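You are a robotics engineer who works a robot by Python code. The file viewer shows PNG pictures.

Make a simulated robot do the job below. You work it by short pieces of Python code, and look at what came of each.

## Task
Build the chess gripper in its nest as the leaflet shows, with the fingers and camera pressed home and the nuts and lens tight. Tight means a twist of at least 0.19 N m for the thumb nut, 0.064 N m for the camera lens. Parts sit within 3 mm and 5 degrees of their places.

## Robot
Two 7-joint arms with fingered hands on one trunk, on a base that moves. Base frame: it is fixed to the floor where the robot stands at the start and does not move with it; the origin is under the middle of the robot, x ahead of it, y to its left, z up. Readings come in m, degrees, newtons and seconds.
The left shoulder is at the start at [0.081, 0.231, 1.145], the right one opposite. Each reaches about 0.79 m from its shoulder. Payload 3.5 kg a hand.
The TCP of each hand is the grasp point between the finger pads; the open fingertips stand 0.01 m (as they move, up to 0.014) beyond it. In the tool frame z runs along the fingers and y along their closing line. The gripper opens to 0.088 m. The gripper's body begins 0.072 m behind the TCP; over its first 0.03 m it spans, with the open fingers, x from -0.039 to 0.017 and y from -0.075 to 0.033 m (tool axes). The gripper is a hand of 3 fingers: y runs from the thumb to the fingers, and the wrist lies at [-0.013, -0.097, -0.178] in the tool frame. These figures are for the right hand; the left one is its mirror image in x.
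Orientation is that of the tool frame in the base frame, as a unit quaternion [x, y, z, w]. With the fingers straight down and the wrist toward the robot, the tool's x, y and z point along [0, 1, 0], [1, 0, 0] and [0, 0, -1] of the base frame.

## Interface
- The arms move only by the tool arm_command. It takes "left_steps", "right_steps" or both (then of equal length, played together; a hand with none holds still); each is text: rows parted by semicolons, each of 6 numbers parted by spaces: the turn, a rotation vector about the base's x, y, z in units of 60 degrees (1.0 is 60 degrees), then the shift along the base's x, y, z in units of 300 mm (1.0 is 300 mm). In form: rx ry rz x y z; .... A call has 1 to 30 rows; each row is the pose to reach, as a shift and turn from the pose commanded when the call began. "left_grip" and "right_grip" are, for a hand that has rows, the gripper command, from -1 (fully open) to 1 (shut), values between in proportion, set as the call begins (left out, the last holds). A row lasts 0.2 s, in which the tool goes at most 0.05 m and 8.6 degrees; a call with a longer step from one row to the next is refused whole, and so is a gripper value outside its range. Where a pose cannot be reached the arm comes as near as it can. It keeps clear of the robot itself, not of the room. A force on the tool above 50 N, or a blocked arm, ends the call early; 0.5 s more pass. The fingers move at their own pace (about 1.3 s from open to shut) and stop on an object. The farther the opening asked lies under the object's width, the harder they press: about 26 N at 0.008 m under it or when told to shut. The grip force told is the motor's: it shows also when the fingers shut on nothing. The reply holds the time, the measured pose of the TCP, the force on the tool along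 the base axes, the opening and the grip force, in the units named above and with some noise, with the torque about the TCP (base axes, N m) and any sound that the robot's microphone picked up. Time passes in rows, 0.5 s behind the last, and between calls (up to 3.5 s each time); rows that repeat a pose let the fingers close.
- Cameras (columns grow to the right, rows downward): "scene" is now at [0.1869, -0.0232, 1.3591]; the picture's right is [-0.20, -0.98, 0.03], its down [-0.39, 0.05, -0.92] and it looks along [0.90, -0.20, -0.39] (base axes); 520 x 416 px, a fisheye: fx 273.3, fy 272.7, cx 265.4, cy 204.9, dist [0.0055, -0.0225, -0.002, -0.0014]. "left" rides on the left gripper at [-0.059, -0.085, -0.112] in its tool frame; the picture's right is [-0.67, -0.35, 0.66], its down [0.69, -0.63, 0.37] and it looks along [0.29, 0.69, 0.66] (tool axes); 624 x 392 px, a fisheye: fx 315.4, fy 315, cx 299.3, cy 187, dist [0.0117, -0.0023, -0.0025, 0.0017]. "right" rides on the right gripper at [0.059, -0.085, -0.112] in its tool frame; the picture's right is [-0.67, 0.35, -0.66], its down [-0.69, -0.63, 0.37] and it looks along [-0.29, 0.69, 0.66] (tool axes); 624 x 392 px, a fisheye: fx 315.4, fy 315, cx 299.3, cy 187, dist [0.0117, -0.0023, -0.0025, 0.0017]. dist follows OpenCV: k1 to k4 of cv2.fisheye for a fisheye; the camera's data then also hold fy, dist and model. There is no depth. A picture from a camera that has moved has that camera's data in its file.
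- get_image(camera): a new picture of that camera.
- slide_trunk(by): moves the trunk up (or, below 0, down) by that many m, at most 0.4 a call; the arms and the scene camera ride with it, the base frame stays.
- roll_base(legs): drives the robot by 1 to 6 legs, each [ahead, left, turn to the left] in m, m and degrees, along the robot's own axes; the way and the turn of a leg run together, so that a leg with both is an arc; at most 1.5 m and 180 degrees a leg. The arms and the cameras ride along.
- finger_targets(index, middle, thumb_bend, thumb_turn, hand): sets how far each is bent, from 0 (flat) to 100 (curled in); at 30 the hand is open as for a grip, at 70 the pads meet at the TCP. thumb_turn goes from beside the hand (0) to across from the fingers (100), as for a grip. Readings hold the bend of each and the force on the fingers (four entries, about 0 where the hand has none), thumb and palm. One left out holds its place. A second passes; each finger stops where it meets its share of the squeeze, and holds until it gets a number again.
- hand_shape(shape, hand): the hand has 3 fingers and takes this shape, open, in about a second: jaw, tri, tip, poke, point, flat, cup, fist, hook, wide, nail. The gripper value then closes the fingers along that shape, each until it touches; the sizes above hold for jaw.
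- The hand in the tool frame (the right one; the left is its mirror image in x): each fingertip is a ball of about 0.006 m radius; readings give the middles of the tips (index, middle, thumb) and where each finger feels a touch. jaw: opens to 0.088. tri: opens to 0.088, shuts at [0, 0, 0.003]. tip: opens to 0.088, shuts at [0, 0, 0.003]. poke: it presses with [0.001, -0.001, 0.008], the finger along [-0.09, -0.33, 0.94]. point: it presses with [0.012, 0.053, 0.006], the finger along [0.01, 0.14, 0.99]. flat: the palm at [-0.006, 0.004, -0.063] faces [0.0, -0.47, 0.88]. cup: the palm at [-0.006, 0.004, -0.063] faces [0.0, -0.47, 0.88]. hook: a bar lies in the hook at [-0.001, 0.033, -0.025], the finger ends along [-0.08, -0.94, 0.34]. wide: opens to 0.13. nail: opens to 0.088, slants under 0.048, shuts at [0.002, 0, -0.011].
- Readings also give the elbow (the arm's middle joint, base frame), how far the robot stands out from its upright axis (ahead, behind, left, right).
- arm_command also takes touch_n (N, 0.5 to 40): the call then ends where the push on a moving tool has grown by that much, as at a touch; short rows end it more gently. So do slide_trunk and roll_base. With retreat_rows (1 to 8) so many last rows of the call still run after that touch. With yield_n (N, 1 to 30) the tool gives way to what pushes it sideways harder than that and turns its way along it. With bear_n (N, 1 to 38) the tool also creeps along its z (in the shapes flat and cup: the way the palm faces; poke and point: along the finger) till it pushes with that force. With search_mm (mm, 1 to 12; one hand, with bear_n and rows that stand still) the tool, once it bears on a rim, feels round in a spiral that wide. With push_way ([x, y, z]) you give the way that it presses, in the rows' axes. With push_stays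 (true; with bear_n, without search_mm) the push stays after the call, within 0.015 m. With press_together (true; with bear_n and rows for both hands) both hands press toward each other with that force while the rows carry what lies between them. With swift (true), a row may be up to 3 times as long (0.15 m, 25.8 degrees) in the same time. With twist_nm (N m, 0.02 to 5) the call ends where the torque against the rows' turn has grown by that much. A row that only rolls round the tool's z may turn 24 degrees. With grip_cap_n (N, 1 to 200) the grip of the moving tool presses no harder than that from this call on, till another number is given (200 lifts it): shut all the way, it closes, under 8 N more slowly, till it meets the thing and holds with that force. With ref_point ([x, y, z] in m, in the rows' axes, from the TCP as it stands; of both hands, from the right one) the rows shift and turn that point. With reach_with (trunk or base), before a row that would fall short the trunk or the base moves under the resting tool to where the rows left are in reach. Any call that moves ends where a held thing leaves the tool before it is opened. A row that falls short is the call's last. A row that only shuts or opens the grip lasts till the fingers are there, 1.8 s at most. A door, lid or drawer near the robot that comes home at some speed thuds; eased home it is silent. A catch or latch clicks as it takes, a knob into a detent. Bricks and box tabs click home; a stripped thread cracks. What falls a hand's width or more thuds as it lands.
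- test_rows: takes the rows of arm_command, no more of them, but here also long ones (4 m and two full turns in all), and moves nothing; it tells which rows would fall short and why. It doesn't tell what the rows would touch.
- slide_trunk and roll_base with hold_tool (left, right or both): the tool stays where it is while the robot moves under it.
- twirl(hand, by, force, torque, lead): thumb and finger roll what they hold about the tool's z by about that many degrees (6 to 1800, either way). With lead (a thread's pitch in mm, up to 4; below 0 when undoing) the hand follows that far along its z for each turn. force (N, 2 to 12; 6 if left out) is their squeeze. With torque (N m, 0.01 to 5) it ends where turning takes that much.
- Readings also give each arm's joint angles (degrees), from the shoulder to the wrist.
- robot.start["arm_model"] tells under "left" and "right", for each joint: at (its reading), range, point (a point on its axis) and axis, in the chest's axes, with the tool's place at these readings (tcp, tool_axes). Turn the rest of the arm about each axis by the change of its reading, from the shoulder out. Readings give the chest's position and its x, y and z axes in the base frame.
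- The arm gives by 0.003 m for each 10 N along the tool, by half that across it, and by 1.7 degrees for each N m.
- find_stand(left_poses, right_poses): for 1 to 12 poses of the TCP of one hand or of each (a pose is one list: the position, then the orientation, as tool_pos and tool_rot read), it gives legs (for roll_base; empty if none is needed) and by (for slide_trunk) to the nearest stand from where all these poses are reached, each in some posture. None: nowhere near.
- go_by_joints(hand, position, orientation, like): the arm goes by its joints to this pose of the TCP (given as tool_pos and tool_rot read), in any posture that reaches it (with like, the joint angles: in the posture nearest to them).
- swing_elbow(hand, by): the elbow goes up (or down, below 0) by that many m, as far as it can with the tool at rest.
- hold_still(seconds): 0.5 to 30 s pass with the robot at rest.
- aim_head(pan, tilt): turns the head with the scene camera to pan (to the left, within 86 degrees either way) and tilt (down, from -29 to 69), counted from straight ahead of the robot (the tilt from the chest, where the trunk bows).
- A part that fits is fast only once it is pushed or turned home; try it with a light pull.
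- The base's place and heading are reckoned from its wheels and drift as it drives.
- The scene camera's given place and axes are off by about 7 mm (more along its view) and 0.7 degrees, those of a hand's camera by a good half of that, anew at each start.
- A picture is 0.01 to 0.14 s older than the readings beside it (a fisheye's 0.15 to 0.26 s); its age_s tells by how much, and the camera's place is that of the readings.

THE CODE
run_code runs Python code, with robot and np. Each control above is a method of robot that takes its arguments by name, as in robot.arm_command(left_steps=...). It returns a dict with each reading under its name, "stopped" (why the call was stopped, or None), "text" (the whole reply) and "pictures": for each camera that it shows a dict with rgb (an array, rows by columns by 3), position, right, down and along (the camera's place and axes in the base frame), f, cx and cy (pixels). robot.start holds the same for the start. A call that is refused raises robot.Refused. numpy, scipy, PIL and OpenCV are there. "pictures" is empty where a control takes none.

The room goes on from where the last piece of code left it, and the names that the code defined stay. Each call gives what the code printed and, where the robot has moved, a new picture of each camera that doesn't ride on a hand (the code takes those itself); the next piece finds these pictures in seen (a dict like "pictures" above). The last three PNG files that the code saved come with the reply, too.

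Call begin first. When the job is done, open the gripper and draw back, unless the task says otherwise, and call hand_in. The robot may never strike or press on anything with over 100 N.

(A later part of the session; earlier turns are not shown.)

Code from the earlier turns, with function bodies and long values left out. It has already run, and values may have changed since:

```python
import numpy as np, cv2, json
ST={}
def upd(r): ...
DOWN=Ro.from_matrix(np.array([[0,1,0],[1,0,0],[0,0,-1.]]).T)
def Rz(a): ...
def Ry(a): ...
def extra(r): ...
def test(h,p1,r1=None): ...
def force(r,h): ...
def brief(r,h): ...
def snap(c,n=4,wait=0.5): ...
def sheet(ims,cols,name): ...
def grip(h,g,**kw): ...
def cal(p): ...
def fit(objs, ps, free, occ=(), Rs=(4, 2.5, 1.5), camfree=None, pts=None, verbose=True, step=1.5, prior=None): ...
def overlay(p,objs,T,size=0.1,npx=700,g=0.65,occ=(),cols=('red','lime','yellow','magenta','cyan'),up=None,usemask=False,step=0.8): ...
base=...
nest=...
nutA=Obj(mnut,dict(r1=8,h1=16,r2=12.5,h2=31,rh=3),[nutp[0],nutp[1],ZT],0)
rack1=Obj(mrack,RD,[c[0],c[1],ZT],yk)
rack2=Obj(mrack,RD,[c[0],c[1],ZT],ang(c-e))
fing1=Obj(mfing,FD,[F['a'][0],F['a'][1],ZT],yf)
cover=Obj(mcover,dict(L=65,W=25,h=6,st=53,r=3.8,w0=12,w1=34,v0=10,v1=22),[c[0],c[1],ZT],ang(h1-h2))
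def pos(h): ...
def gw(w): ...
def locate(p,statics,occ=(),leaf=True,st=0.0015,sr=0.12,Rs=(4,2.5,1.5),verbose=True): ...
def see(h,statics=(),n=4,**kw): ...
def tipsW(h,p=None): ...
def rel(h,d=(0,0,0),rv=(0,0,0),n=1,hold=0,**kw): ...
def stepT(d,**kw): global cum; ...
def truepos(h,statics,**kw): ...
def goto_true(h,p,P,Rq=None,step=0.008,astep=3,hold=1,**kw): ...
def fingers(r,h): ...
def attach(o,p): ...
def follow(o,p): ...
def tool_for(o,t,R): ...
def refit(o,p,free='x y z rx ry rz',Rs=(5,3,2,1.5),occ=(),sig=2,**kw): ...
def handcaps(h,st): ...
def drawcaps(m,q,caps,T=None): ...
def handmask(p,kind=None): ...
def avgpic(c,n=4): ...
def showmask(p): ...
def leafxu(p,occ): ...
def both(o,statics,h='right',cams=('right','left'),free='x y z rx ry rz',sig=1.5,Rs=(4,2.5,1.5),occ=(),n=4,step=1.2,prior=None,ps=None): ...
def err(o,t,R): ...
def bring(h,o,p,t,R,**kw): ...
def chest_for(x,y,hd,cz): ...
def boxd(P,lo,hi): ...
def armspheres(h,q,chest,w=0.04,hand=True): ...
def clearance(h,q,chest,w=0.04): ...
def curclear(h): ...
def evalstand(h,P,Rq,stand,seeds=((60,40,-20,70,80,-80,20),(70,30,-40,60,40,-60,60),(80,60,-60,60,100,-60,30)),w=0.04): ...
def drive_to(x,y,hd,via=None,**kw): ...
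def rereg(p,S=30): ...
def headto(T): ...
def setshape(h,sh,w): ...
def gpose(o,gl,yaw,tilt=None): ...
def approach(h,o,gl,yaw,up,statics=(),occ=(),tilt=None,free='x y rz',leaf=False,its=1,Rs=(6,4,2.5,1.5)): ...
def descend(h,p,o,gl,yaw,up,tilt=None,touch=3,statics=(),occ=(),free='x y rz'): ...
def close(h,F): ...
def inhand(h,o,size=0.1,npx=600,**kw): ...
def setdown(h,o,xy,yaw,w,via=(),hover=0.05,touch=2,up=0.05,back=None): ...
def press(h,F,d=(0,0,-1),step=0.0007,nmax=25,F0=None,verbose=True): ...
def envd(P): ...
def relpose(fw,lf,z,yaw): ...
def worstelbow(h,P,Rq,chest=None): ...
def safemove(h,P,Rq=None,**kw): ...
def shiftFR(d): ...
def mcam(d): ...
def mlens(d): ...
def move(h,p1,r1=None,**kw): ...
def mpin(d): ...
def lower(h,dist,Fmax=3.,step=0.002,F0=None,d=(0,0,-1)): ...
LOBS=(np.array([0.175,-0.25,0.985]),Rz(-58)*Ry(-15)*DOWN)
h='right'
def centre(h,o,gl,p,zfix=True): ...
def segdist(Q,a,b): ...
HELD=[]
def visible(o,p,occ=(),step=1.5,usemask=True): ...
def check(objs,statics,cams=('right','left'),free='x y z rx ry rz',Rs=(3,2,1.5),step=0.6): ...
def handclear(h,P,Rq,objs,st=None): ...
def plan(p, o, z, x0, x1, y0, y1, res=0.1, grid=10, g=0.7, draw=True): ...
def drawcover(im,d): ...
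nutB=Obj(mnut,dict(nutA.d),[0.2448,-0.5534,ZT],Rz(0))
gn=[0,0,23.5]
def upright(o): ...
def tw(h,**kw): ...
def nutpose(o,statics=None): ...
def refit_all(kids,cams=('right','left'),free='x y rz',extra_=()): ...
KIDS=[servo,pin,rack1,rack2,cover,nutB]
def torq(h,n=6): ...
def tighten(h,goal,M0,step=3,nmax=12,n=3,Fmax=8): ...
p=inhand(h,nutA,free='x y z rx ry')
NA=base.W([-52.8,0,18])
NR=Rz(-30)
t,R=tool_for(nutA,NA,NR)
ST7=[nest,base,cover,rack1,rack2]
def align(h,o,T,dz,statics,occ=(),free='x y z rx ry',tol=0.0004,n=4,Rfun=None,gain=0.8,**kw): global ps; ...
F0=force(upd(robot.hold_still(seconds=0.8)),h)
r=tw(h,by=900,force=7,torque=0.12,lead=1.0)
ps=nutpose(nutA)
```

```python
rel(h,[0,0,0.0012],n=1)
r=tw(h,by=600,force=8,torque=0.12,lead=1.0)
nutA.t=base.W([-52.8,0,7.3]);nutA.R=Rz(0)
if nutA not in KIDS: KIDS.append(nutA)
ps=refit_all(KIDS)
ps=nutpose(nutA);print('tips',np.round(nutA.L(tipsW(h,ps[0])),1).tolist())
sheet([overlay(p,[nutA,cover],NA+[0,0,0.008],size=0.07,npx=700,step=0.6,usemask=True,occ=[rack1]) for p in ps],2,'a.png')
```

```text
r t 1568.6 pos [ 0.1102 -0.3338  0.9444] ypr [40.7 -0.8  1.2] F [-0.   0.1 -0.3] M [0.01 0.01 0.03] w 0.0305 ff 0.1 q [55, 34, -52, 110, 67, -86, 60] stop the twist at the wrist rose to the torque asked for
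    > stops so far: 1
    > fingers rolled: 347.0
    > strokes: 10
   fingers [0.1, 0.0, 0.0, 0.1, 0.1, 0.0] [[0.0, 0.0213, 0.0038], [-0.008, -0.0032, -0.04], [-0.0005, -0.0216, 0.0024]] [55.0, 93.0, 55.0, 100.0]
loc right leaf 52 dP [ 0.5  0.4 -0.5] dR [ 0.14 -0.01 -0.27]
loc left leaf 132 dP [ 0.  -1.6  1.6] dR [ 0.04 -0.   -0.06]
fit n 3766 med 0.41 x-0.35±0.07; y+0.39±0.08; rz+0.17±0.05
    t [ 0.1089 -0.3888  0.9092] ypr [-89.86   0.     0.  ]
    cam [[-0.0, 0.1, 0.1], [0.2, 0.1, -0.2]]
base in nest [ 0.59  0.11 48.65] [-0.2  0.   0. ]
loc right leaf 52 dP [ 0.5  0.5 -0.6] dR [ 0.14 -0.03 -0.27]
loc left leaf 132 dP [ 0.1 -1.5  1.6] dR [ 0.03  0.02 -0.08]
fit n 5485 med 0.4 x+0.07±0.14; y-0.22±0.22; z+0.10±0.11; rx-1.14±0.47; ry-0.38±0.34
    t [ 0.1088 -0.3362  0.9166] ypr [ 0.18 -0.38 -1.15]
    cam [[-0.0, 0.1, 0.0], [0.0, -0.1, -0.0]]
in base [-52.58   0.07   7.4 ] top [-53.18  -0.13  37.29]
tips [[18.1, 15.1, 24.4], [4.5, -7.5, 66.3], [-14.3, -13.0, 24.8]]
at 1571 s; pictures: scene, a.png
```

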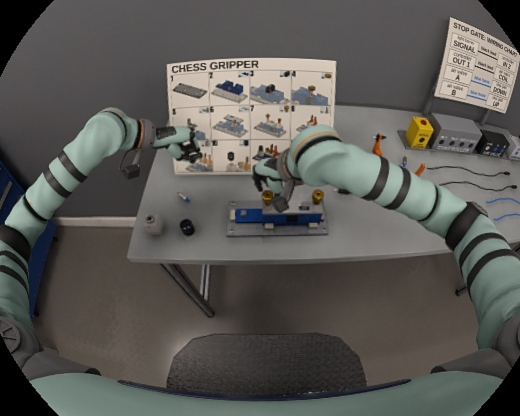

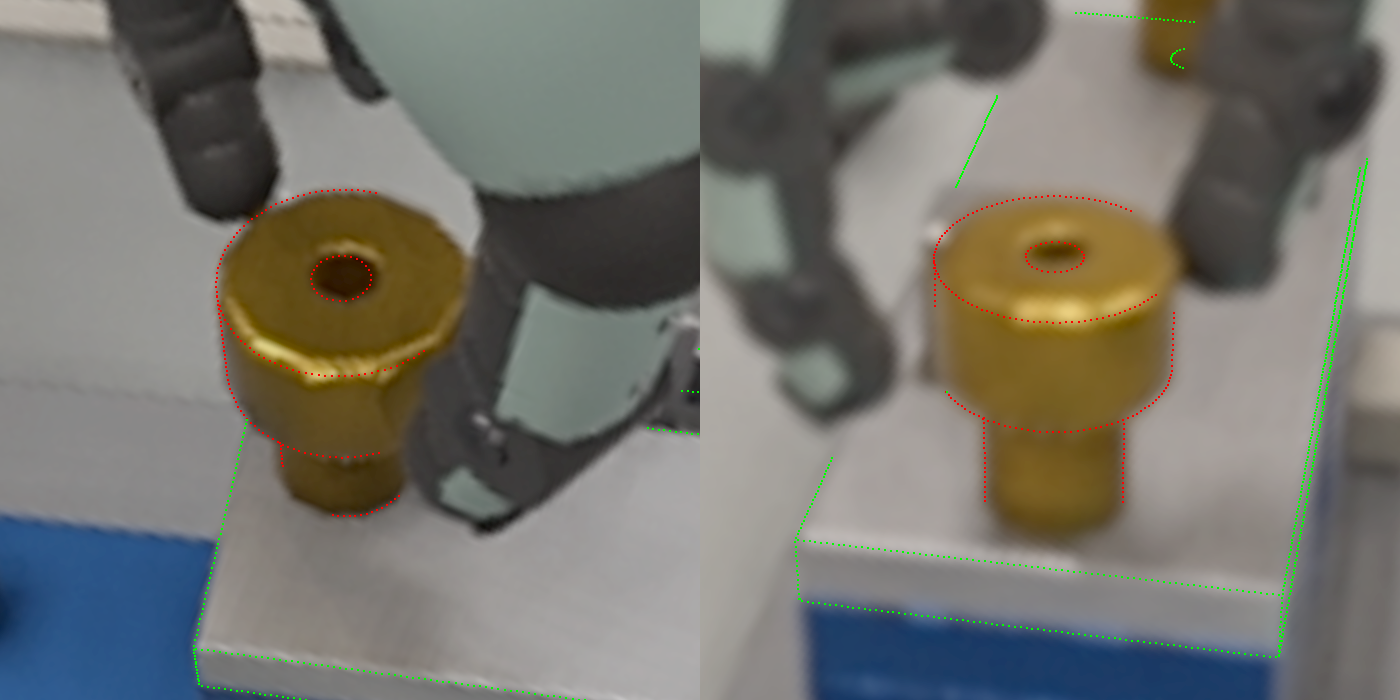

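```python
grip(h,gw(0.035),grip_cap_n=200)
r=rel(h,rv=[0,0,28],n=8,hold=1,touch_n=4);brief(r,h)
ps=nutpose(nutA);nutA.t=nutA.W([0,0,23])-[0,0,0.023];nutA.R=Rz(0)
centre(h,nutA,[0,0,23.3],ps[0])
ps=nutpose(nutA);print('tips',np.round(nutA.L(tipsW(h,ps[0])),1).tolist())
M0,s0,F0=torq(h,8);print('zero',M0,s0,F0)
grip(h,gw(0.027));r=close(h,22)
m=tighten(h,0.265,M0,step=4,nmax=15,n=3)
print(torq(h,8))
```

```text
r t 1573.4 pos [ 0.1097 -0.3341  0.9443] ypr [68.5 -1.1  1.2] F [ 0.6 -0.1  0.5] M [ 0.    0.   -0.01] w 0.0335 ff 0.0 q [56, 36, -51, 102, 87, -75, 19] stop None
    > stops so far: 1
loc right leaf 6 dP [1.1 0.3 0.9] dR [ 0.14 -0.05 -0.36]
loc left leaf 132 dP [ 0.2 -1.6  1.6] dR [ 0.03  0.03 -0.09]
fit n 5641 med 0.37 x+0.04±0.21; y-0.54±0.29; z-0.20±0.12; rx-0.63±0.53; ry-0.08±0.47
    t [ 0.1089 -0.3367  0.9164] ypr [ 0.18 -0.45 -1.77]
    cam [[-0.0, -0.0, -0.0], [0.0, -0.1, -0.0]]
in base [-52.04   0.11   7.2 ] top [-52.97  -0.13  37.09]
centre by mm [-0.8 -0.8 -0.9]
loc right leaf 5 dP [-1.7 -0.2 -1. ] dR [ 0.03 -0.08 -0.29]
loc left leaf 132 dP [ 0.2 -1.6  1.6] dR [ 0.02  0.03 -0.09]
fit n 5621 med 0.37 x-0.03±0.20; y-0.36±0.28; z-0.01±0.12; rx-1.35±0.51; ry+0.02±0.46
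    t [ 0.1087 -0.3364  0.9164] ypr [-0.    0.02 -1.35]
    cam [[-0.1, 0.1, 0.0], [-0.0, -0.1, -0.0]]
in base [-52.39  -0.11   7.18] top [-53.09  -0.1   37.08]
tips [[8.2, 21.9, 23.8], [5.9, -6.4, 65.5], [-8.2, -21.5, 23.5]]
zero 0.0 0.005 [ 0.0091 -0.1313 -0.005 ]
r t 1582.4 pos [ 0.1084 -0.3347  0.9457] ypr [68.4 -1.   1.2] F [ 0.3 -0.1  0.1] M [ 0.03  0.03 -0.08] w 0.0183 ff 22.5 q [56, 36, -51, 103, 87, -75, 19] stop None
    > right_touch: [[0.0005, 0.0113, 0.0029], -, [0.0006, -0.012, 0.002]]
    > stops so far: 1
   fingers [19.4, 0.0, 0.1, 0.0, 19.2, 0.1] [[0.0014, 0.0136, 0.0034], [-0.0068, -0.0028, -0.0445], [0.0011, -0.0153, 0.0017]] [62.0, 97.0, 61.0, 100.0]
4 deg  M -0.033 +-0.019 F [ 0.3 -1.7  1.5] w 0.0176 [19.2 20.6] [1.4 0.2] []
8 deg  M 0.040 +-0.015 F [-0.2 -1.7  1.4] w 0.0176 [18.8 20.2] [2.6 0. ] []
12 deg  M 0.140 +-0.021 F [-0.9 -1.3  1.1] w 0.0175 [20.6 22. ] [0.9 0. ] []
16 deg  M 0.233 +-0.007 F [ 0.2 -1.6  1. ] w 0.0174 [20.4 21.8] [ 0.9 -0.1] []
20 deg  M 0.260 +-0.000 F [ 0.5 -1.5  0.8] w 0.0175 [20.4 21.5] [0.9 0.2] []
24 deg  M 0.247 +-0.009 F [ 0.3 -0.1 -0. ] w 0.0178 [20.9 20.7] [0.9 3.1] []
28 deg  M 0.227 +-0.003 F [ 2.  -1.4  0.4] w 0.0176 [21.4 20.9] [0.9 1.7] []
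32 deg  M 0.250 +-0.010 F [ 0.6 -1.8 -0.1] w 0.0172 [20.4 21.2] [0.9 1.7] []
36 deg  M 0.247 +-0.009 F [ 0.3 -2.5  0.7] w 0.0172 [21.  22.5] [0.9 0.6] []
40 deg  M 0.277 +-0.003 F [ 0.1 -1.9 -0. ] w 0.0173 [21.7 22.6] [ 0.9 -0.6] []
(np.float64(0.27875000000000005), np.float64(0.006664806288043398), array([ 0.4639, -1.8596, -0.0188]))
at 1607 s; pictures: scene
```

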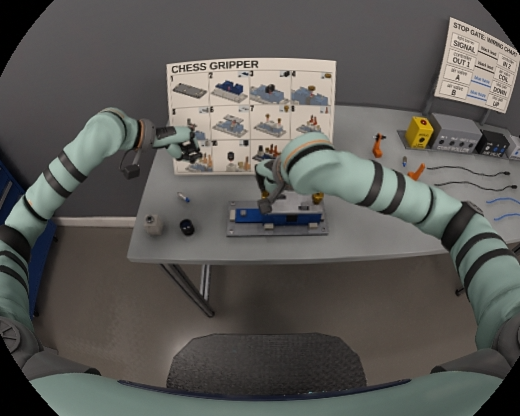

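```python
rel(h,rv=[0,0,5],n=2)
r=grip(h,gw(0.04),grip_cap_n=200);brief(r,h);HELD[:]=[]
r=rel(h,[0,0,0.045],n=8,touch_n=4);brief(r,h)
move(h,[0.11,-0.37,0.985],Rz(5)*DOWN,step=0.015,astep=4,quiet=True)
move('left',[0.175,-0.22,0.985],LOBS[1],step=0.02,astep=4,quiet=True)
ps=refit_all(KIDS)
ps=check([rack1,rack2],[nest,base,cover,nutA,nutB],free='x y z rz');print(base.L(rack1.W([0,0,33.8])),base.L(rack2.W([0,0,33.8])))
sheet([overlay(p,[rack1,rack2,nutA,nutB,cover],base.W([0,0,15]),size=0.15,npx=900,step=0.6,usemask=True,occ=[base]) for p in ps],2,'a.png')
```

```text
r t 1609.6 pos [ 0.1084 -0.3347  0.9432] ypr [33.2 -0.7  1.3] F [ 0.2 -0.4 -0.2] M [0.01 0.02 0.  ] w 0.0395 ff 0.1 q [55, 33, -54, 112, 64, -91, 71] stop None
    > stops so far: 1
r t 1611.9 pos [ 0.1075 -0.334   0.9875] ypr [33.2 -0.7  1.3] F [ 0.5 -0.8 -0.4] M [-0.    0.02 -0.01] w 0.0395 ff 0.0 q [60, 35, -51, 114, 72, -96, 75] stop None
    > stops so far: 1
loc right leaf 90 dP [ 0.8 -1.8 -0.8] dR [-0.02 -0.08 -0.29]
loc left leaf 97 dP [-1.2 -1.5  0.3] dR [ 0.03 -0.04  0.  ]
fit n 3659 med 0.3 x+0.30±0.11; y-0.30±0.08; rz-0.06±0.07
    t [ 0.1092 -0.3891  0.9092] ypr [-89.93   0.     0.  ]
    cam [[-0.1, 0.0, -0.2], [0.2, -0.0, -0.1]]
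base in nest [ 0.9   0.41 48.65] [-0.27  0.    0.  ]
loc right leaf 90 dP [ 0.8 -2.  -0.5] dR [-0.   -0.01 -0.24]
loc left leaf 97 dP [-1.  -1.5  0.5] dR [ 0.03  0.05 -0.02]
fit n 9058 med 0.33 x+0.04±0.22; y-0.13±0.14; z-0.25±0.35; rz+1.75±1.33; x-0.18±0.13; y-0.18±0.19; z-0.90±0.27; rz-0.24±0.98
    t [ 0.1241 -0.366   0.8991] ypr [92.45  0.24 -0.31]
    t [ 0.0944 -0.4137  0.8986] ypr [-89.21  -0.7   -0.14]
    cam [[0.0, -0.0, 0.0], [0.1, -0.1, 0.1]]
[-23.164   14.7261  23.6817] [ 24.204  -14.7666  23.2111]
at 1617 s; pictures: scene, a.png
```

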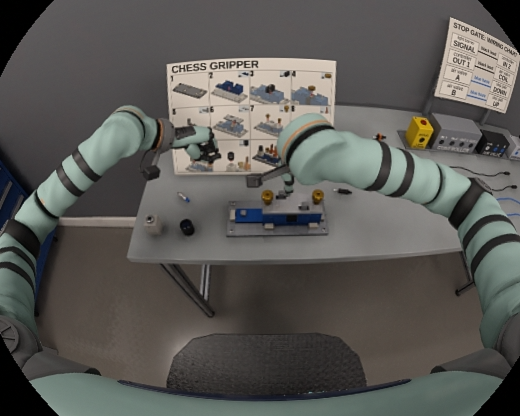

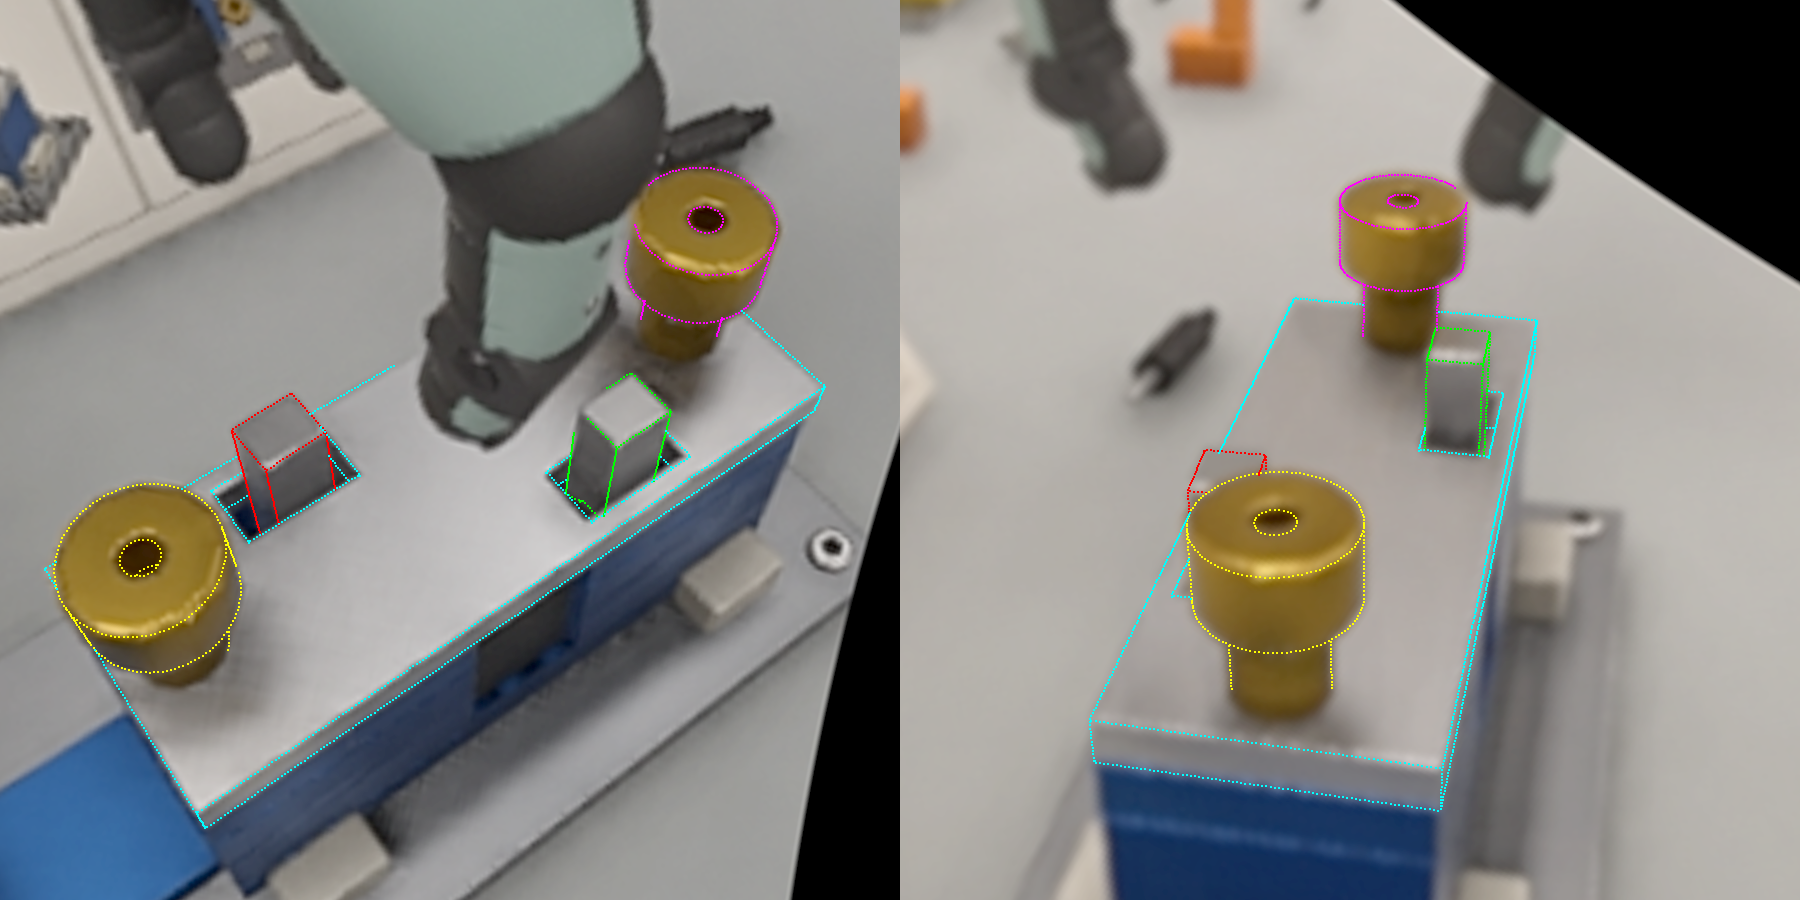

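```python
for o,yw in((rack1,90.5),(rack2,-89.3)):
    tp=o.W([0,0,33.8]);o.R=Rz(yw);o.t=np.array([tp[0],tp[1],base.t[2]-0.0102])
gf=[6.8,2.3,57]
move(h,[0.12,-0.5,1.0],Rz(0)*DOWN,step=0.02,astep=4,quiet=True)
grip(h,gw(0.03))
move(h,[0.20,-0.745,0.99],Rz(0)*DOWN,step=0.02,astep=4,quiet=True)
p=approach(h,fing1,gf,0,0.035)
print('tips in part frame',np.round(fing1.L(tipsW(h,p)),1).tolist())
sheet([overlay(p,[fing1],fing1.W([12,8,38]),size=0.11,npx=800,step=0.6,usemask=True)],1,'a.png')
```

```text
fit n 376 med 0.19 x+2.72±0.10; y-0.86±0.10; rz+0.77±0.42
    t [ 0.2188 -0.7602  0.8504] ypr [0.47 0.   0.  ]
tips in part frame [[25.7, 4.2, 92.6], [1.2, -2.7, 133.6], [-17.1, 3.8, 92.0]]
at 1625 s; pictures: scene, a.png
```

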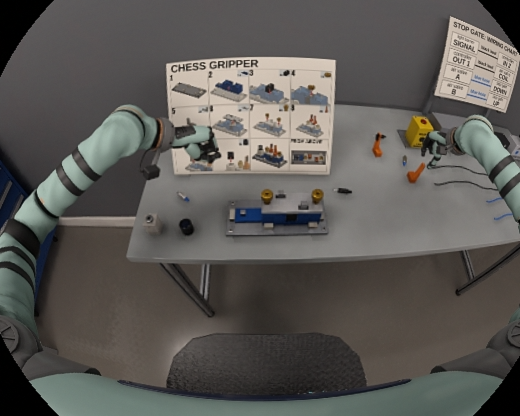

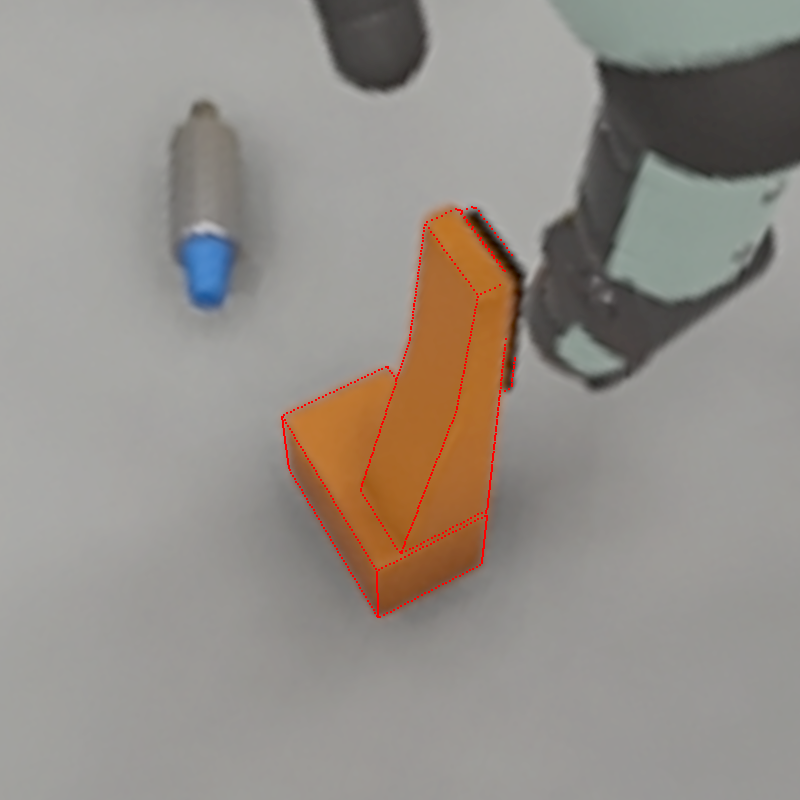

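```python
p=descend(h,p,fing1,gf,0,0.025,touch=4)
centre(h,fing1,gf,p)
p=cal(snap(h));fit(fing1,[p],'x y rz',Rs=(3,2,1.5),step=0.6);T_=fing1.L(tipsW(h,p));print('tips in part frame',np.round(T_,1).tolist())
if abs((T_[0,1]+T_[2,1])/2-gf[1])>0.7:
    centre(h,fing1,gf,p);p=cal(snap(h));fit(fing1,[p],'x y rz',Rs=(3,2,1.5),step=0.6);print('tips in part frame',np.round(fing1.L(tipsW(h,p)),1).tolist())
attach(fing1,p)
grip(h,gw(0.018));r=close(h,10);HELD[:]=[('right',fing1)]
r=rel(h,[0,0,0.006],n=3,hold=2);brief(r,h);fingers(r,h)
p=inhand(h,fing1)
for i in range(3):
    upd(robot.hold_still(seconds=2));p=inhand(h,fing1)
print('tips in part frame',np.round(fing1.L(tipsW(h,p)),1).tolist())
sheet([overlay(p,[fing1],fing1.W([12,8,38]),size=0.11,npx=800,step=0.6,usemask=True)],1,'a.png')
```

```text
fit n 398 med 0.29 x+2.06±0.11; y+1.08±0.10; rz+0.76±0.39
    t [ 0.2209 -0.7591  0.8504] ypr [1.23 0.   0.  ]
r t 1628.7 pos [ 0.2264 -0.7574  0.9091] ypr [ 1.  -0.  -0.3] F [-0.2 -0.1 -0.2] M [-0.01  0.01 -0.02] w 0.0294 ff 0.0 q [35, 63, -28, 80, 76, -63, 33] stop None
    > stops so far: 1
fit n 187 med 0.63 x-1.09±0.27; y-0.54±0.16; rz-0.43±0.55
    t [ 0.2198 -0.7596  0.8504] ypr [0.81 0.   0.  ]
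tips in part frame [[27.5, 1.6, 55.6], [3.3, -5.7, 96.6], [-15.3, 0.7, 55.1]]
centre by mm [0.7 1.2 1.7]
fit n 412 med 0.23 x-0.71±0.10; y-2.07±0.11; rz-0.14±0.38
    t [ 0.2191 -0.7617  0.8504] ypr [0.67 0.   0.  ]
tips in part frame [[30.3, 2.6, 58.6], [6.0, -4.8, 99.7], [-12.5, 1.5, 58.1]]
r t 1632.4 pos [ 0.2273 -0.7565  0.9104] ypr [ 1.  -0.  -0.3] F [-0.1 -0.1  0.5] M [-0.02 -0.01  0.  ] w 0.0129 ff 9.9 q [36, 63, -28, 80, 76, -63, 33] stop None
    > right_touch: [[0.0012, 0.0062, 0.0037], -, [0.0003, -0.0074, 0.0024]]
    > stops so far: 1
   fingers [8.1, 0.1, 0.1, 0.0, 8.0, 0.0] [[0.0017, 0.0111, 0.0027], [-0.0073, -0.0016, -0.0485], [0.0001, -0.0109, 0.0012]] [66.0, 100.0, 65.0, 100.0]
r t 1633.5 pos [ 0.2278 -0.7578  0.9169] ypr [ 1.  -0.  -0.3] F [ 0.3 -0.5 -0.2] M [ 0.02 -0.03  0.04] w 0.0134 ff 9.9 q [36, 63, -28, 81, 76, -64, 34] stop None
    > right_touch: [[0.0012, 0.007, 0.0028], -, [-0.0002, -0.007, 0.0025]]
    > stops so far: 1
   fingers [8.1, 0.0, 0.1, 0.1, 8.0, 0.0] [[0.0017, 0.0111, 0.0027], [-0.0074, -0.0006, -0.0485], [0.0001, -0.0109, 0.0012]] [66.0, 100.0, 65.0, 100.0]
fit n 324 med 0.2 x+0.91±0.42; y-1.46±0.25; z+1.24±0.63; rx-1.88±0.19; ry+2.17±0.27; rz+0.05±0.47
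    t [ 0.2203 -0.7616  0.8576] ypr [ 0.73  2.23 -1.82]
   moved in hand mm [-1.5  0.9 -1.2] deg [ 2.2 -1.8 -0.1]
fit n 325 med 0.19 x-0.01±0.41; y-0.01±0.25; z+0.05±0.62; rx-0.01±0.19; ry+0.01±0.27; rz+0.03±0.46
    t [ 0.2202 -0.7616  0.8576] ypr [ 0.76  2.25 -1.83]
   moved in hand mm [-0. -0. -0.] deg [ 0. -0. -0.]
fit n 324 med 0.21 x+0.01±0.41; y-0.00±0.25; z-0.02±0.62; rx+0.00±0.19; ry-0.01±0.27; rz+0.01±0.45
    t [ 0.2202 -0.7616  0.8576] ypr [ 0.77  2.24 -1.83]
   moved in hand mm [-0.  0.  0.] deg [-0.  0. -0.]
fit n 322 med 0.2 x-0.00±0.42; y-0.00±0.25; z-0.01±0.63; rx-0.00±0.19; ry-0.01±0.27; rz-0.02±0.46
    t [ 0.2202 -0.7616  0.8576] ypr [ 0.75  2.23 -1.83]
   moved in hand mm [-0. -0.  0.] deg [-0. -0.  0.]
tips in part frame [[16.9, 3.6, 57.7], [3.3, -7.0, 108.1], [-5.1, 1.9, 58.3]]
at 1642 s; pictures: scene, a.png
```

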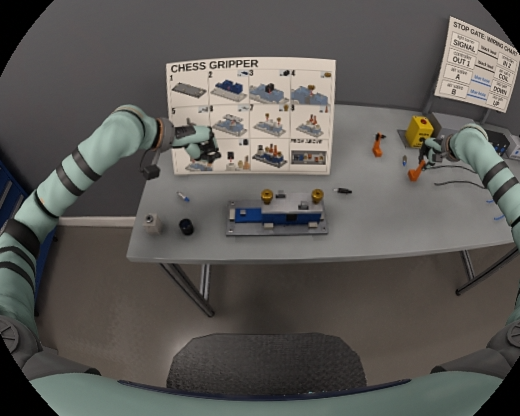

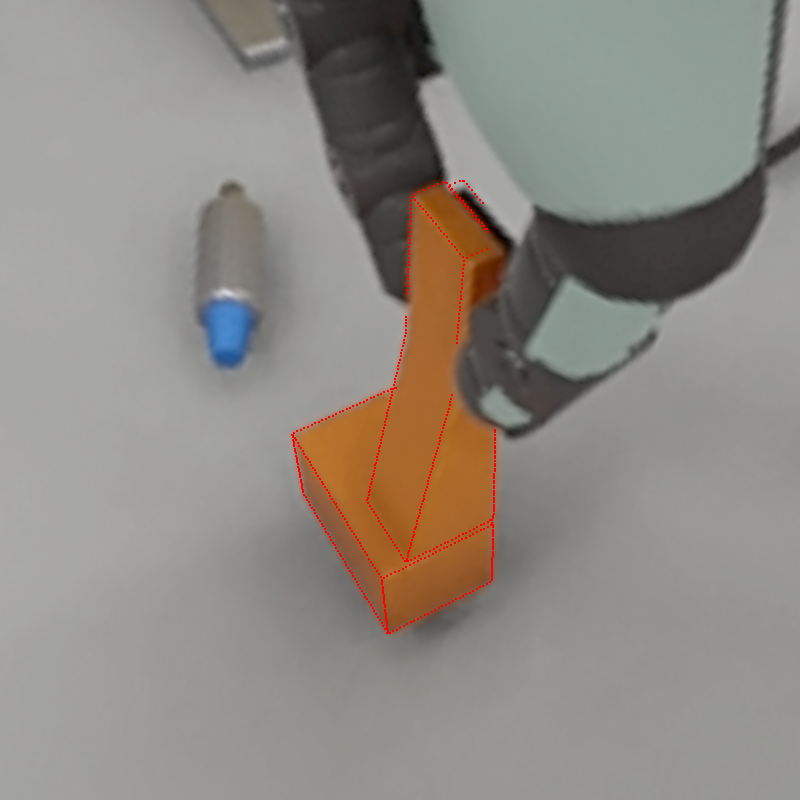

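```python
SK=np.array([21.85,9.3,0])
def fing_target(rack,yaw):
    R=Rz(yaw);return rack.W([0,0,33.8])-R.apply(SK/1000),R
F1T,F1R=fing_target(rack1,0.5)
t,R=tool_for(fing1,F1T,F1R);print(t,test(h,t,R))
P0=pos(h).copy()
move(h,[P0[0]-0.01,P0[1],1.0],None,step=0.012,quiet=True)
move(h,[0.15,-0.58,1.035],R,step=0.018,astep=3,quiet=True)
move(h,[t[0],t[1],1.035],R,step=0.018,astep=3,quiet=True)
r=move(h,t+[0,0,0.012],R,step=0.008,touch_n=4);fingers(r,h)
ST8=[nest,base,cover,rack1,rack2,nutA,nutB]
ps=both(fing1,ST8,step=0.7,Rs=(6,4,3,2,1.5),sig=3);err(fing1,F1T,F1R)
sheet([overlay(p,[fing1,rack1,nutA,cover],F1T+[0.012,0.009,0.03],size=0.12,npx=900,step=0.6,usemask=True,occ=[rack2,nutB,base]) for p in ps],2,'a.png')
```

```text
[ 0.1079 -0.3735  0.9927] every row is in reach
r t 1651.5 pos [ 0.1072 -0.3752  1.0032] ypr [ 0.6 -2.5  1.6] F [-1.1 -0.7  0.2] M [0.02 0.05 0.02] w 0.013 ff 10.1 q [67, 38, -58, 120, 78, -121, 125] stop None
    > right_touch: [[0.0005, 0.007, 0.0036], -, [0.0002, -0.0067, 0.002]]
    > stops so far: 1
   err mm [-0.6 -1.6 -1.5] deg 0.27
   fingers [7.9, 0.0, 0.0, 0.0, 7.9, 0.1] [[0.0011, 0.0103, 0.0029], [-0.0074, -0.0006, -0.0485], [-0.0001, -0.0113, 0.0021]] [66.0, 100.0, 65.0, 100.0]
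loc right leaf 106 dP [ 0.8 -0.3 -0. ] dR [ 0.08 -0.08 -0.15]
loc left leaf 97 dP [-1.2 -1.7  1.7] dR [ 0.01 -0.02 -0.15]
fit n 8499 med 0.34 x-0.45±0.12; y+0.01±0.14; z+1.17±0.12; rx-0.91±0.11; ry-1.06±0.16; rz+0.32±0.34
    t [ 0.1028 -0.3775  0.9443] ypr [ 0.52 -1.37 -0.84]
    cam [[0.1, -0.0, 0.0], [0.2, -0.0, 0.0]]
to target mm [ -0.6   2.1 -11.5] deg [ 0.83  1.38 -0.01]
at 1652 s; pictures: scene, a.png
```

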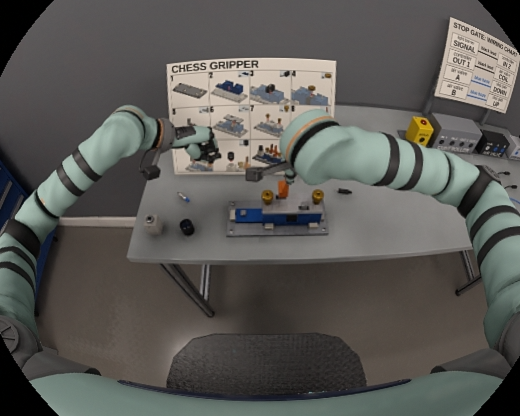

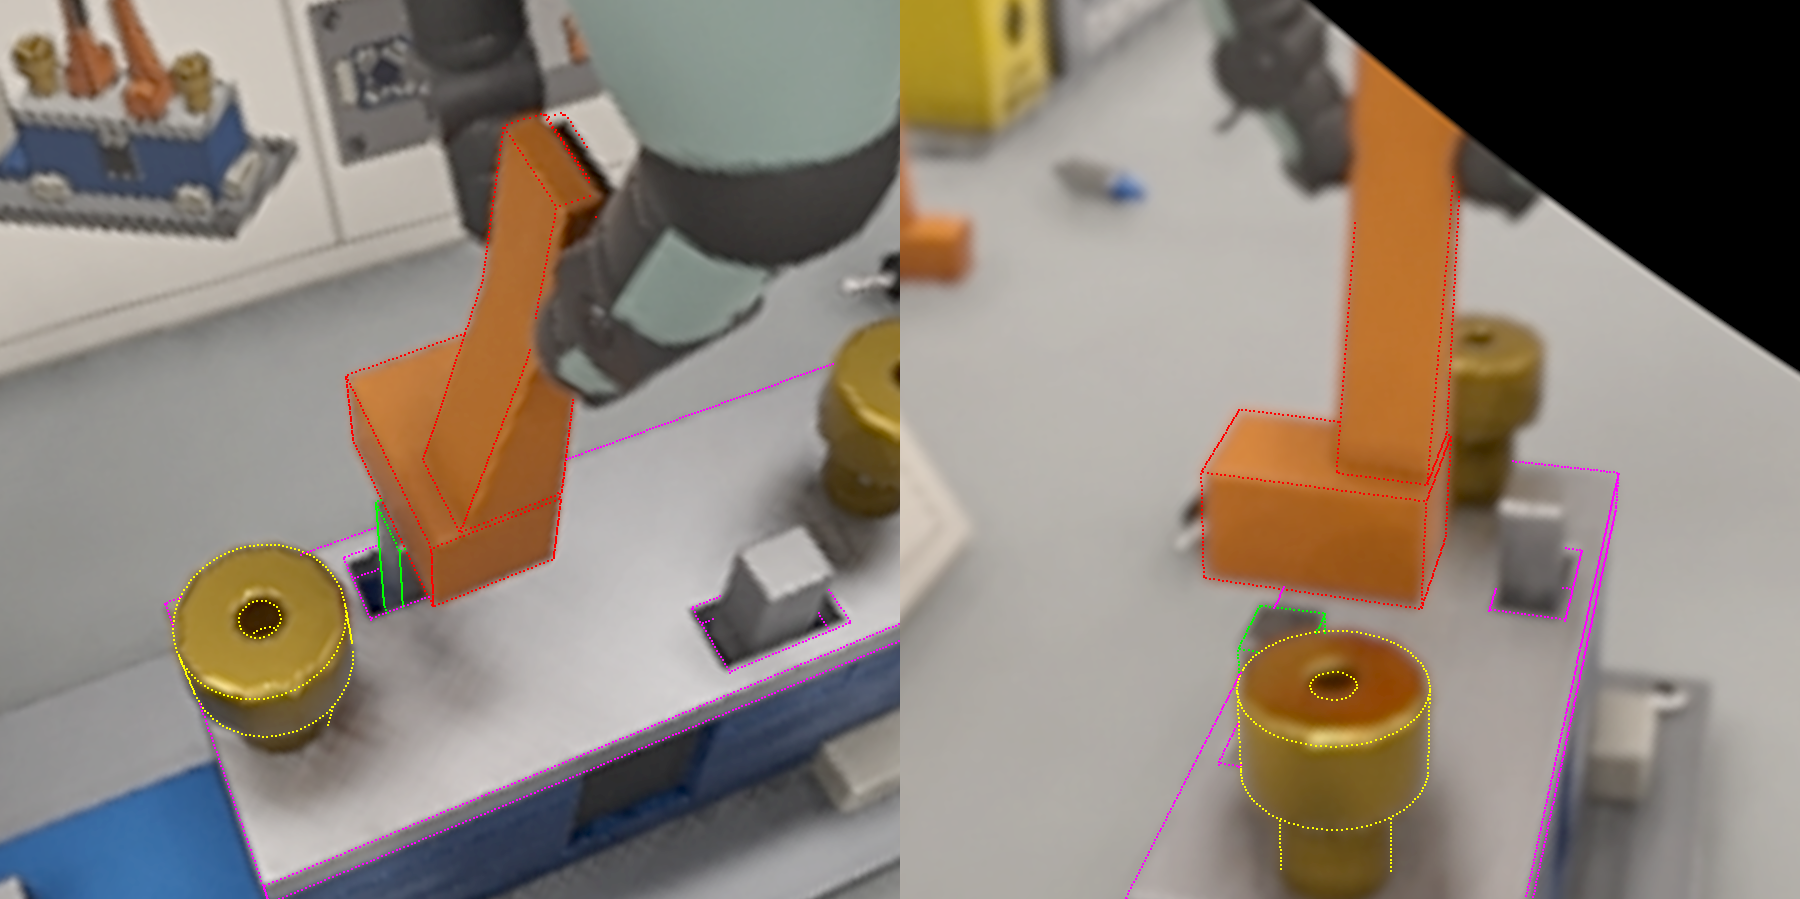

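```python
def serr(o,rack): print('socket to post top mm',np.round((rack.W([0,0,33.8])-o.W(SK))*1000,1),'ypr',np.round(o.ypr(),1))
align(h,fing1,F1T,0.0028,ST8,free='x y z rx ry rz',Rfun=lambda:F1R,sig=3,tol=0.0005);serr(fing1,rack1)
F0=force(upd(robot.hold_still(seconds=0.6)),h)
r=lower(h,0.012,Fmax=2.2,step=0.0008,F0=F0);brief(r,h);fingers(r,h)
ps=both(fing1,ST8,step=0.7,Rs=(4,3,2,1.5),sig=3);serr(fing1,rack1)
sheet([overlay(p,[fing1,rack1,nutA,cover],F1T+[0.012,0.009,0.02],size=0.10,npx=800,step=0.6,usemask=True,occ=[rack2,nutB,base]) for p in ps],2,'a.png')
```

```text
loc right leaf 99 dP [ 0.4 -0.8 -0.7] dR [ 0.03 -0.04 -0.14]
loc left leaf 97 dP [-1.3 -1.8  1.7] dR [-0.01 -0.02 -0.16]
fit n 8333 med 0.37 x+0.14±0.13; y-0.16±0.15; z-0.12±0.13; rx-0.12±0.12; ry-0.14±0.17; rz+0.26±0.36
    t [ 0.1024 -0.3761  0.9361] ypr [ 0.81 -0.07 -0.05]
    cam [[0.1, 0.0, 0.0], [0.2, -0.0, 0.1]]
to target mm [-0.3  0.8 -3.3] deg [ 0.05  0.07 -0.31]
loc right leaf 99 dP [ 0.4 -0.8 -0.6] dR [ 0.03 -0.04 -0.13]
loc left leaf 97 dP [-1.2 -1.7  1.7] dR [ 0.   -0.02 -0.16]
fit n 8305 med 0.37 x+0.07±0.13; y+0.05±0.15; z-0.01±0.13; rx+0.01±0.12; ry+0.01±0.17; rz-0.06±0.36
    t [ 0.1025 -0.3761  0.9361] ypr [ 0.76 -0.07 -0.05]
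    cam [[0.1, 0.0, 0.1], [0.2, -0.0, 0.1]]
to target mm [-0.3  0.8 -3.3] deg [ 0.05  0.07 -0.26]
loc right leaf 99 dP [ 1.6 -0.6 -0.7] dR [ 0.02 -0.12 -0.22]
loc left leaf 97 dP [-1.2 -1.7  1.8] dR [ 0.   -0.02 -0.16]
fit n 8328 med 0.36 x+0.01±0.13; y-0.02±0.15; z+0.04±0.13; rx-0.03±0.12; ry-0.06±0.17; rz+0.14±0.37
    t [ 0.1022 -0.3754  0.9352] ypr [ 0.89 -0.13 -0.1 ]
    cam [[0.0, -0.0, 0.0], [0.2, -0.0, 0.1]]
to target mm [-0.1 -0.  -2.4] deg [ 0.1   0.14 -0.39]
socket to post top mm [-0.  -0.2 -2.4] ypr [ 0.9 -0.1 -0.1]
lower 12.0 mm [[-0.5, 0.7, -0.2], [0.3, 0.2, -0.7], [-0.3, 0.8, -0.1], [0.2, 0.4, -0.0], [-0.4, 0.7, -0.1], [-0.5, 0.2, -0.1], [0.0, 0.5, -0.2], [-0.8, 0.7, -0.1], [-0.3, 0.5, -0.2], [-0.3, 0.2, -0.3], [-0.5, 0.7, -0.3], [0.1, 0.2, -0.1], [-0.5, 0.2, 0.5], [0.2, 1.1, -0.1], [-0.1, 0.3, -0.0]]
r t 1666.7 pos [ 0.1087 -0.3738  0.9817] ypr [ 0.5 -1.2  2.6] F [ 0.1 -0.3 -0. ] M [-0.02 -0.03  0.  ] w 0.013 ff 10.1 q [64, 37, -59, 119, 74, -118, 122] stop None
    > right_touch: [[0.0007, 0.0069, 0.0021], -, [-0.0004, -0.0072, 0.0015]]
    > stops so far: 1
   fingers [7.9, 0.1, 0.1, 0.0, 7.9, 0.0] [[0.0011, 0.0103, 0.0029], [-0.0074, -0.0006, -0.0485], [-0.0001, -0.0113, 0.0021]] [66.0, 100.0, 65.0, 100.0]
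loc right leaf 91 dP [ 0.5 -1.6 -0.7] dR [-0.02 -0.05 -0.2 ]
loc left leaf 97 dP [-1.2 -1.7  1.7] dR [ 0.   -0.04 -0.15]
fit n 8130 med 0.38 x+0.34±0.12; y-0.25±0.12; z-0.39±0.13; rx-0.14±0.11; ry-0.46±0.14; rz+0.40±0.35
    t [ 0.1023 -0.3757  0.9226] ypr [ 1.28 -0.6  -0.25]
    cam [[0.0, -0.0, 0.0], [0.3, 0.0, 0.1]]
socket to post top mm [-0.  0. 10.] ypr [ 1.3 -0.6 -0.2]
at 1667 s; pictures: scene, a.png
```

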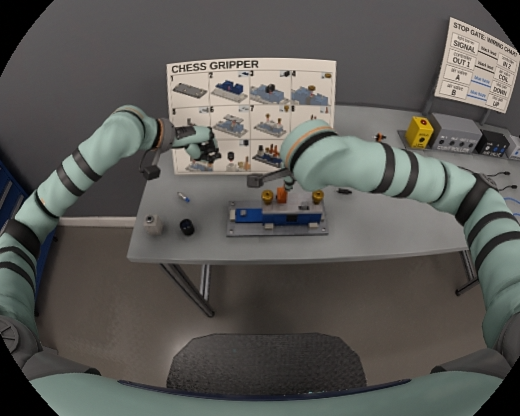

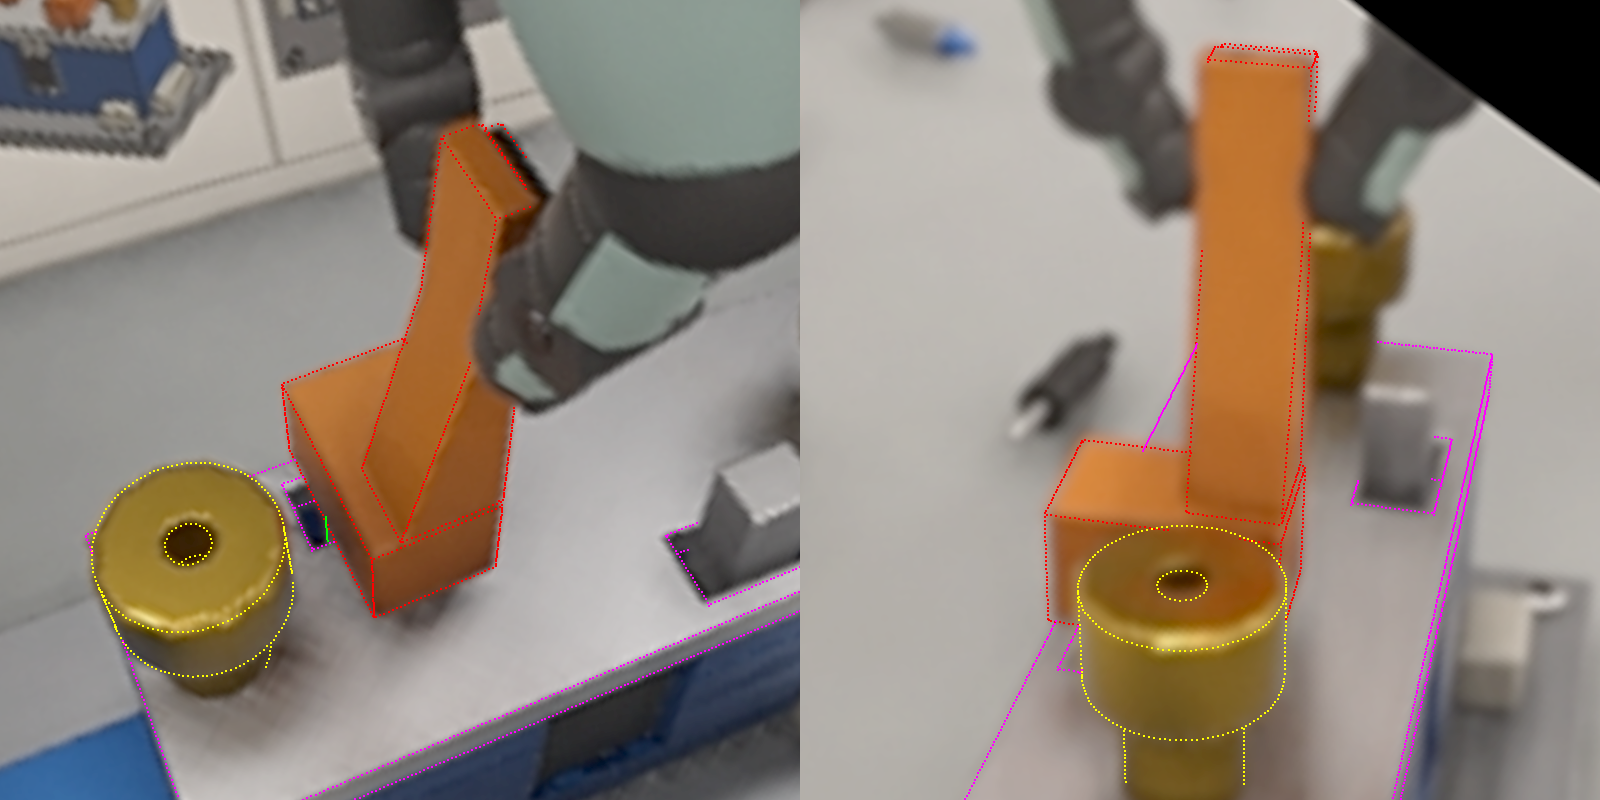

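```python
r=lower(h,0.006,Fmax=3.0,step=0.0005,F0=F0);brief(r,h);fingers(r,h)
ps=both(fing1,ST8,step=0.7,Rs=(4,3,2,1.5),sig=3);serr(fing1,rack1);print('foot bottom above base top',base.L(fing1.W(SK)))
```

```text
lower 5.0 mm [[-0.3, 0.5, -0.3], [-0.8, 0.4, 0.1], [-0.2, 0.3, -0.1], [-0.3, 1.0, -0.3], [-0.4, 0.9, -0.4], [-0.0, 0.4, -0.1], [-0.3, 0.9, -0.1], [0.1, 0.5, 0.4], [-0.1, 0.7, 0.7], [-0.9, 0.2, 3.4]]
r t 1674.2 pos [ 0.1078 -0.3734  0.9781] ypr [ 0.5 -1.2  2.6] F [-0.6 -0.4  3.4] M [ 0.   -0.02 -0.01] w 0.013 ff 10.2 q [64, 37, -59, 118, 73, -117, 122] stop None
    > right_touch: [[0.0009, 0.0064, 0.0021], -, [0.0012, -0.0074, 0.0024]]
    > heard: snap
    > stops so far: 1
   fingers [7.6, 0.0, 0.0, 0.0, 8.5, 0.0] [[0.0011, 0.0103, 0.0029], [-0.0074, -0.0006, -0.0485], [0.0008, -0.0112, 0.002]] [67.0, 100.0, 65.0, 100.0]
loc right leaf 91 dP [ 1.2 -1.4 -1.1] dR [-0.03 -0.05 -0.15]
loc left leaf 97 dP [-1.2 -1.8  1.7] dR [ 0.01 -0.04 -0.14]
fit n 8045 med 0.37 x+0.17±0.11; y+0.51±0.12; z+0.21±0.13; rx+0.05±0.11; ry-0.22±0.14; rz-2.62±0.35
    t [ 0.1026 -0.3747  0.9195] ypr [-1.33 -0.85 -0.22]
    cam [[0.0, -0.0, 0.0], [0.2, 0.0, 0.1]]
socket to post top mm [-0.8  0.  13.1] ypr [-1.3 -0.8 -0.2]
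foot bottom above base top [-23.1186  15.5139  10.541 ]
at 1675 s; pictures: scene
```

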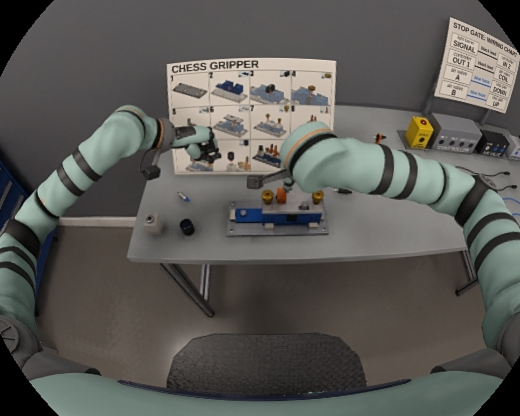

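```python
def lower2(h,dist,Fmax,step,F0,d=(0,0,-1)):
    d=np.array(d,float);n=int(np.ceil(dist/step-1e-6));log=[]
    for i in range(n):
        r=rel(h,d*dist/n,n=1,hold=2);f=force(r,h)-F0;snd=[x for x in extra(r) if 'heard' in x];log.append(np.round(f,1).tolist()+snd)
        if -f@d>Fmax or r['stopped']: break
    print('moved %.1f mm'%((i+1)*dist/n*1000),log);return (i+1)*dist/n
dn=lower2(h,0.004,7,0.0005,F0)
ps=both(fing1,ST8,step=0.7,Rs=(4,3,2,1.5),sig=3);serr(fing1,rack1);print('foot bottom above base top',base.L(fing1.W(SK)));fingers(ST,h)
```

```text
moved 2.5 mm [[-0.8, 0.8, 3.4], [-1.1, 1.3, 4.8], [-1.2, 1.2, 5.2], [-1.2, 1.4, 5.6], [-1.8, 1.5, 7.5]]
loc right leaf 91 dP [ 0.2 -2.3 -0.6] dR [-0.01  0.02 -0.2 ]
loc left leaf 97 dP [-0.7 -2.2  1.4] dR [ 0.02  0.06 -0.13]
fit n 8009 med 0.38 x+0.33±0.12; y-0.17±0.12; z+0.86±0.13; rx+0.03±0.11; ry-0.56±0.14; rz+0.47±0.37
    t [ 0.1025 -0.3749  0.9192] ypr [-0.87 -1.5  -0.17]
    cam [[0.0, 0.0, 0.0], [0.2, 0.0, 0.1]]
socket to post top mm [-0.6  0.1 13.1] ypr [-0.9 -1.5 -0.2]
foot bottom above base top [-23.1036  15.337   10.5438]
   fingers [8.5, 0.0, 0.0, 0.1, 9.8, 0.0] [[0.0013, 0.0095, 0.0021], [-0.0074, -0.0006, -0.0485], [0.0008, -0.0112, 0.002]] [67.0, 100.0, 65.0, 100.0]
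at 1679 s; pictures: scene
```

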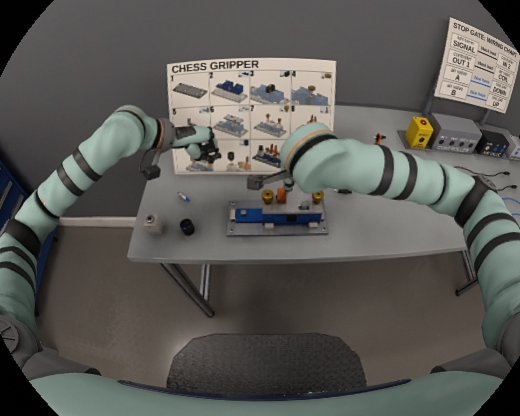

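```python
rel(h,[0,0,0.0028],n=2,hold=1)
up=lower2(h,0.004,2.2,0.0005,F0,d=(0,0,1))
print(torq(h,3)[2]-F0)
ps=both(fing1,ST8,step=0.7,Rs=(4,3,2,1.5),sig=3);serr(fing1,rack1);print('foot bottom above base top',base.L(fing1.W(SK)));fingers(ST,h)
```

```text
moved 3.0 mm [[-0.4, 0.4, 2.4], [0.1, 0.3, 0.1], [-0.3, 0.4, -0.6], [0.2, 0.8, -0.6], [-0.2, 0.1, -0.9], [-0.0, 0.6, -2.5]]
[ 0.1413  0.5006 -2.5133]
loc right leaf 91 dP [ 0.9 -1.1 -0.6] dR [-0.03 -0.08 -0.17]
loc left leaf 97 dP [-0.8 -1.   1.7] dR [ 0.13  0.   -0.17]
fit n 8083 med 0.39 x-0.91±0.11; y-0.14±0.12; z-1.43±0.13; rx+0.18±0.11; ry+1.18±0.13; rz+0.77±0.36
    t [ 0.1023 -0.3748  0.9203] ypr [-0.13 -0.19 -0.03]
    cam [[0.0, -0.0, -0.0], [0.2, 0.0, 0.1]]
socket to post top mm [-0.3 -0.3 12.4] ypr [-0.1 -0.2 -0. ]
foot bottom above base top [-23.4452  15.0127  11.1645]
   fingers [8.0, 0.0, 0.1, 0.0, 7.7, 0.0] [[0.0011, 0.0096, 0.0033], [-0.0074, -0.0006, -0.0485], [-0.0004, -0.0116, 0.0017]] [67.0, 100.0, 65.0, 100.0]
at 1686 s; pictures: scene
```

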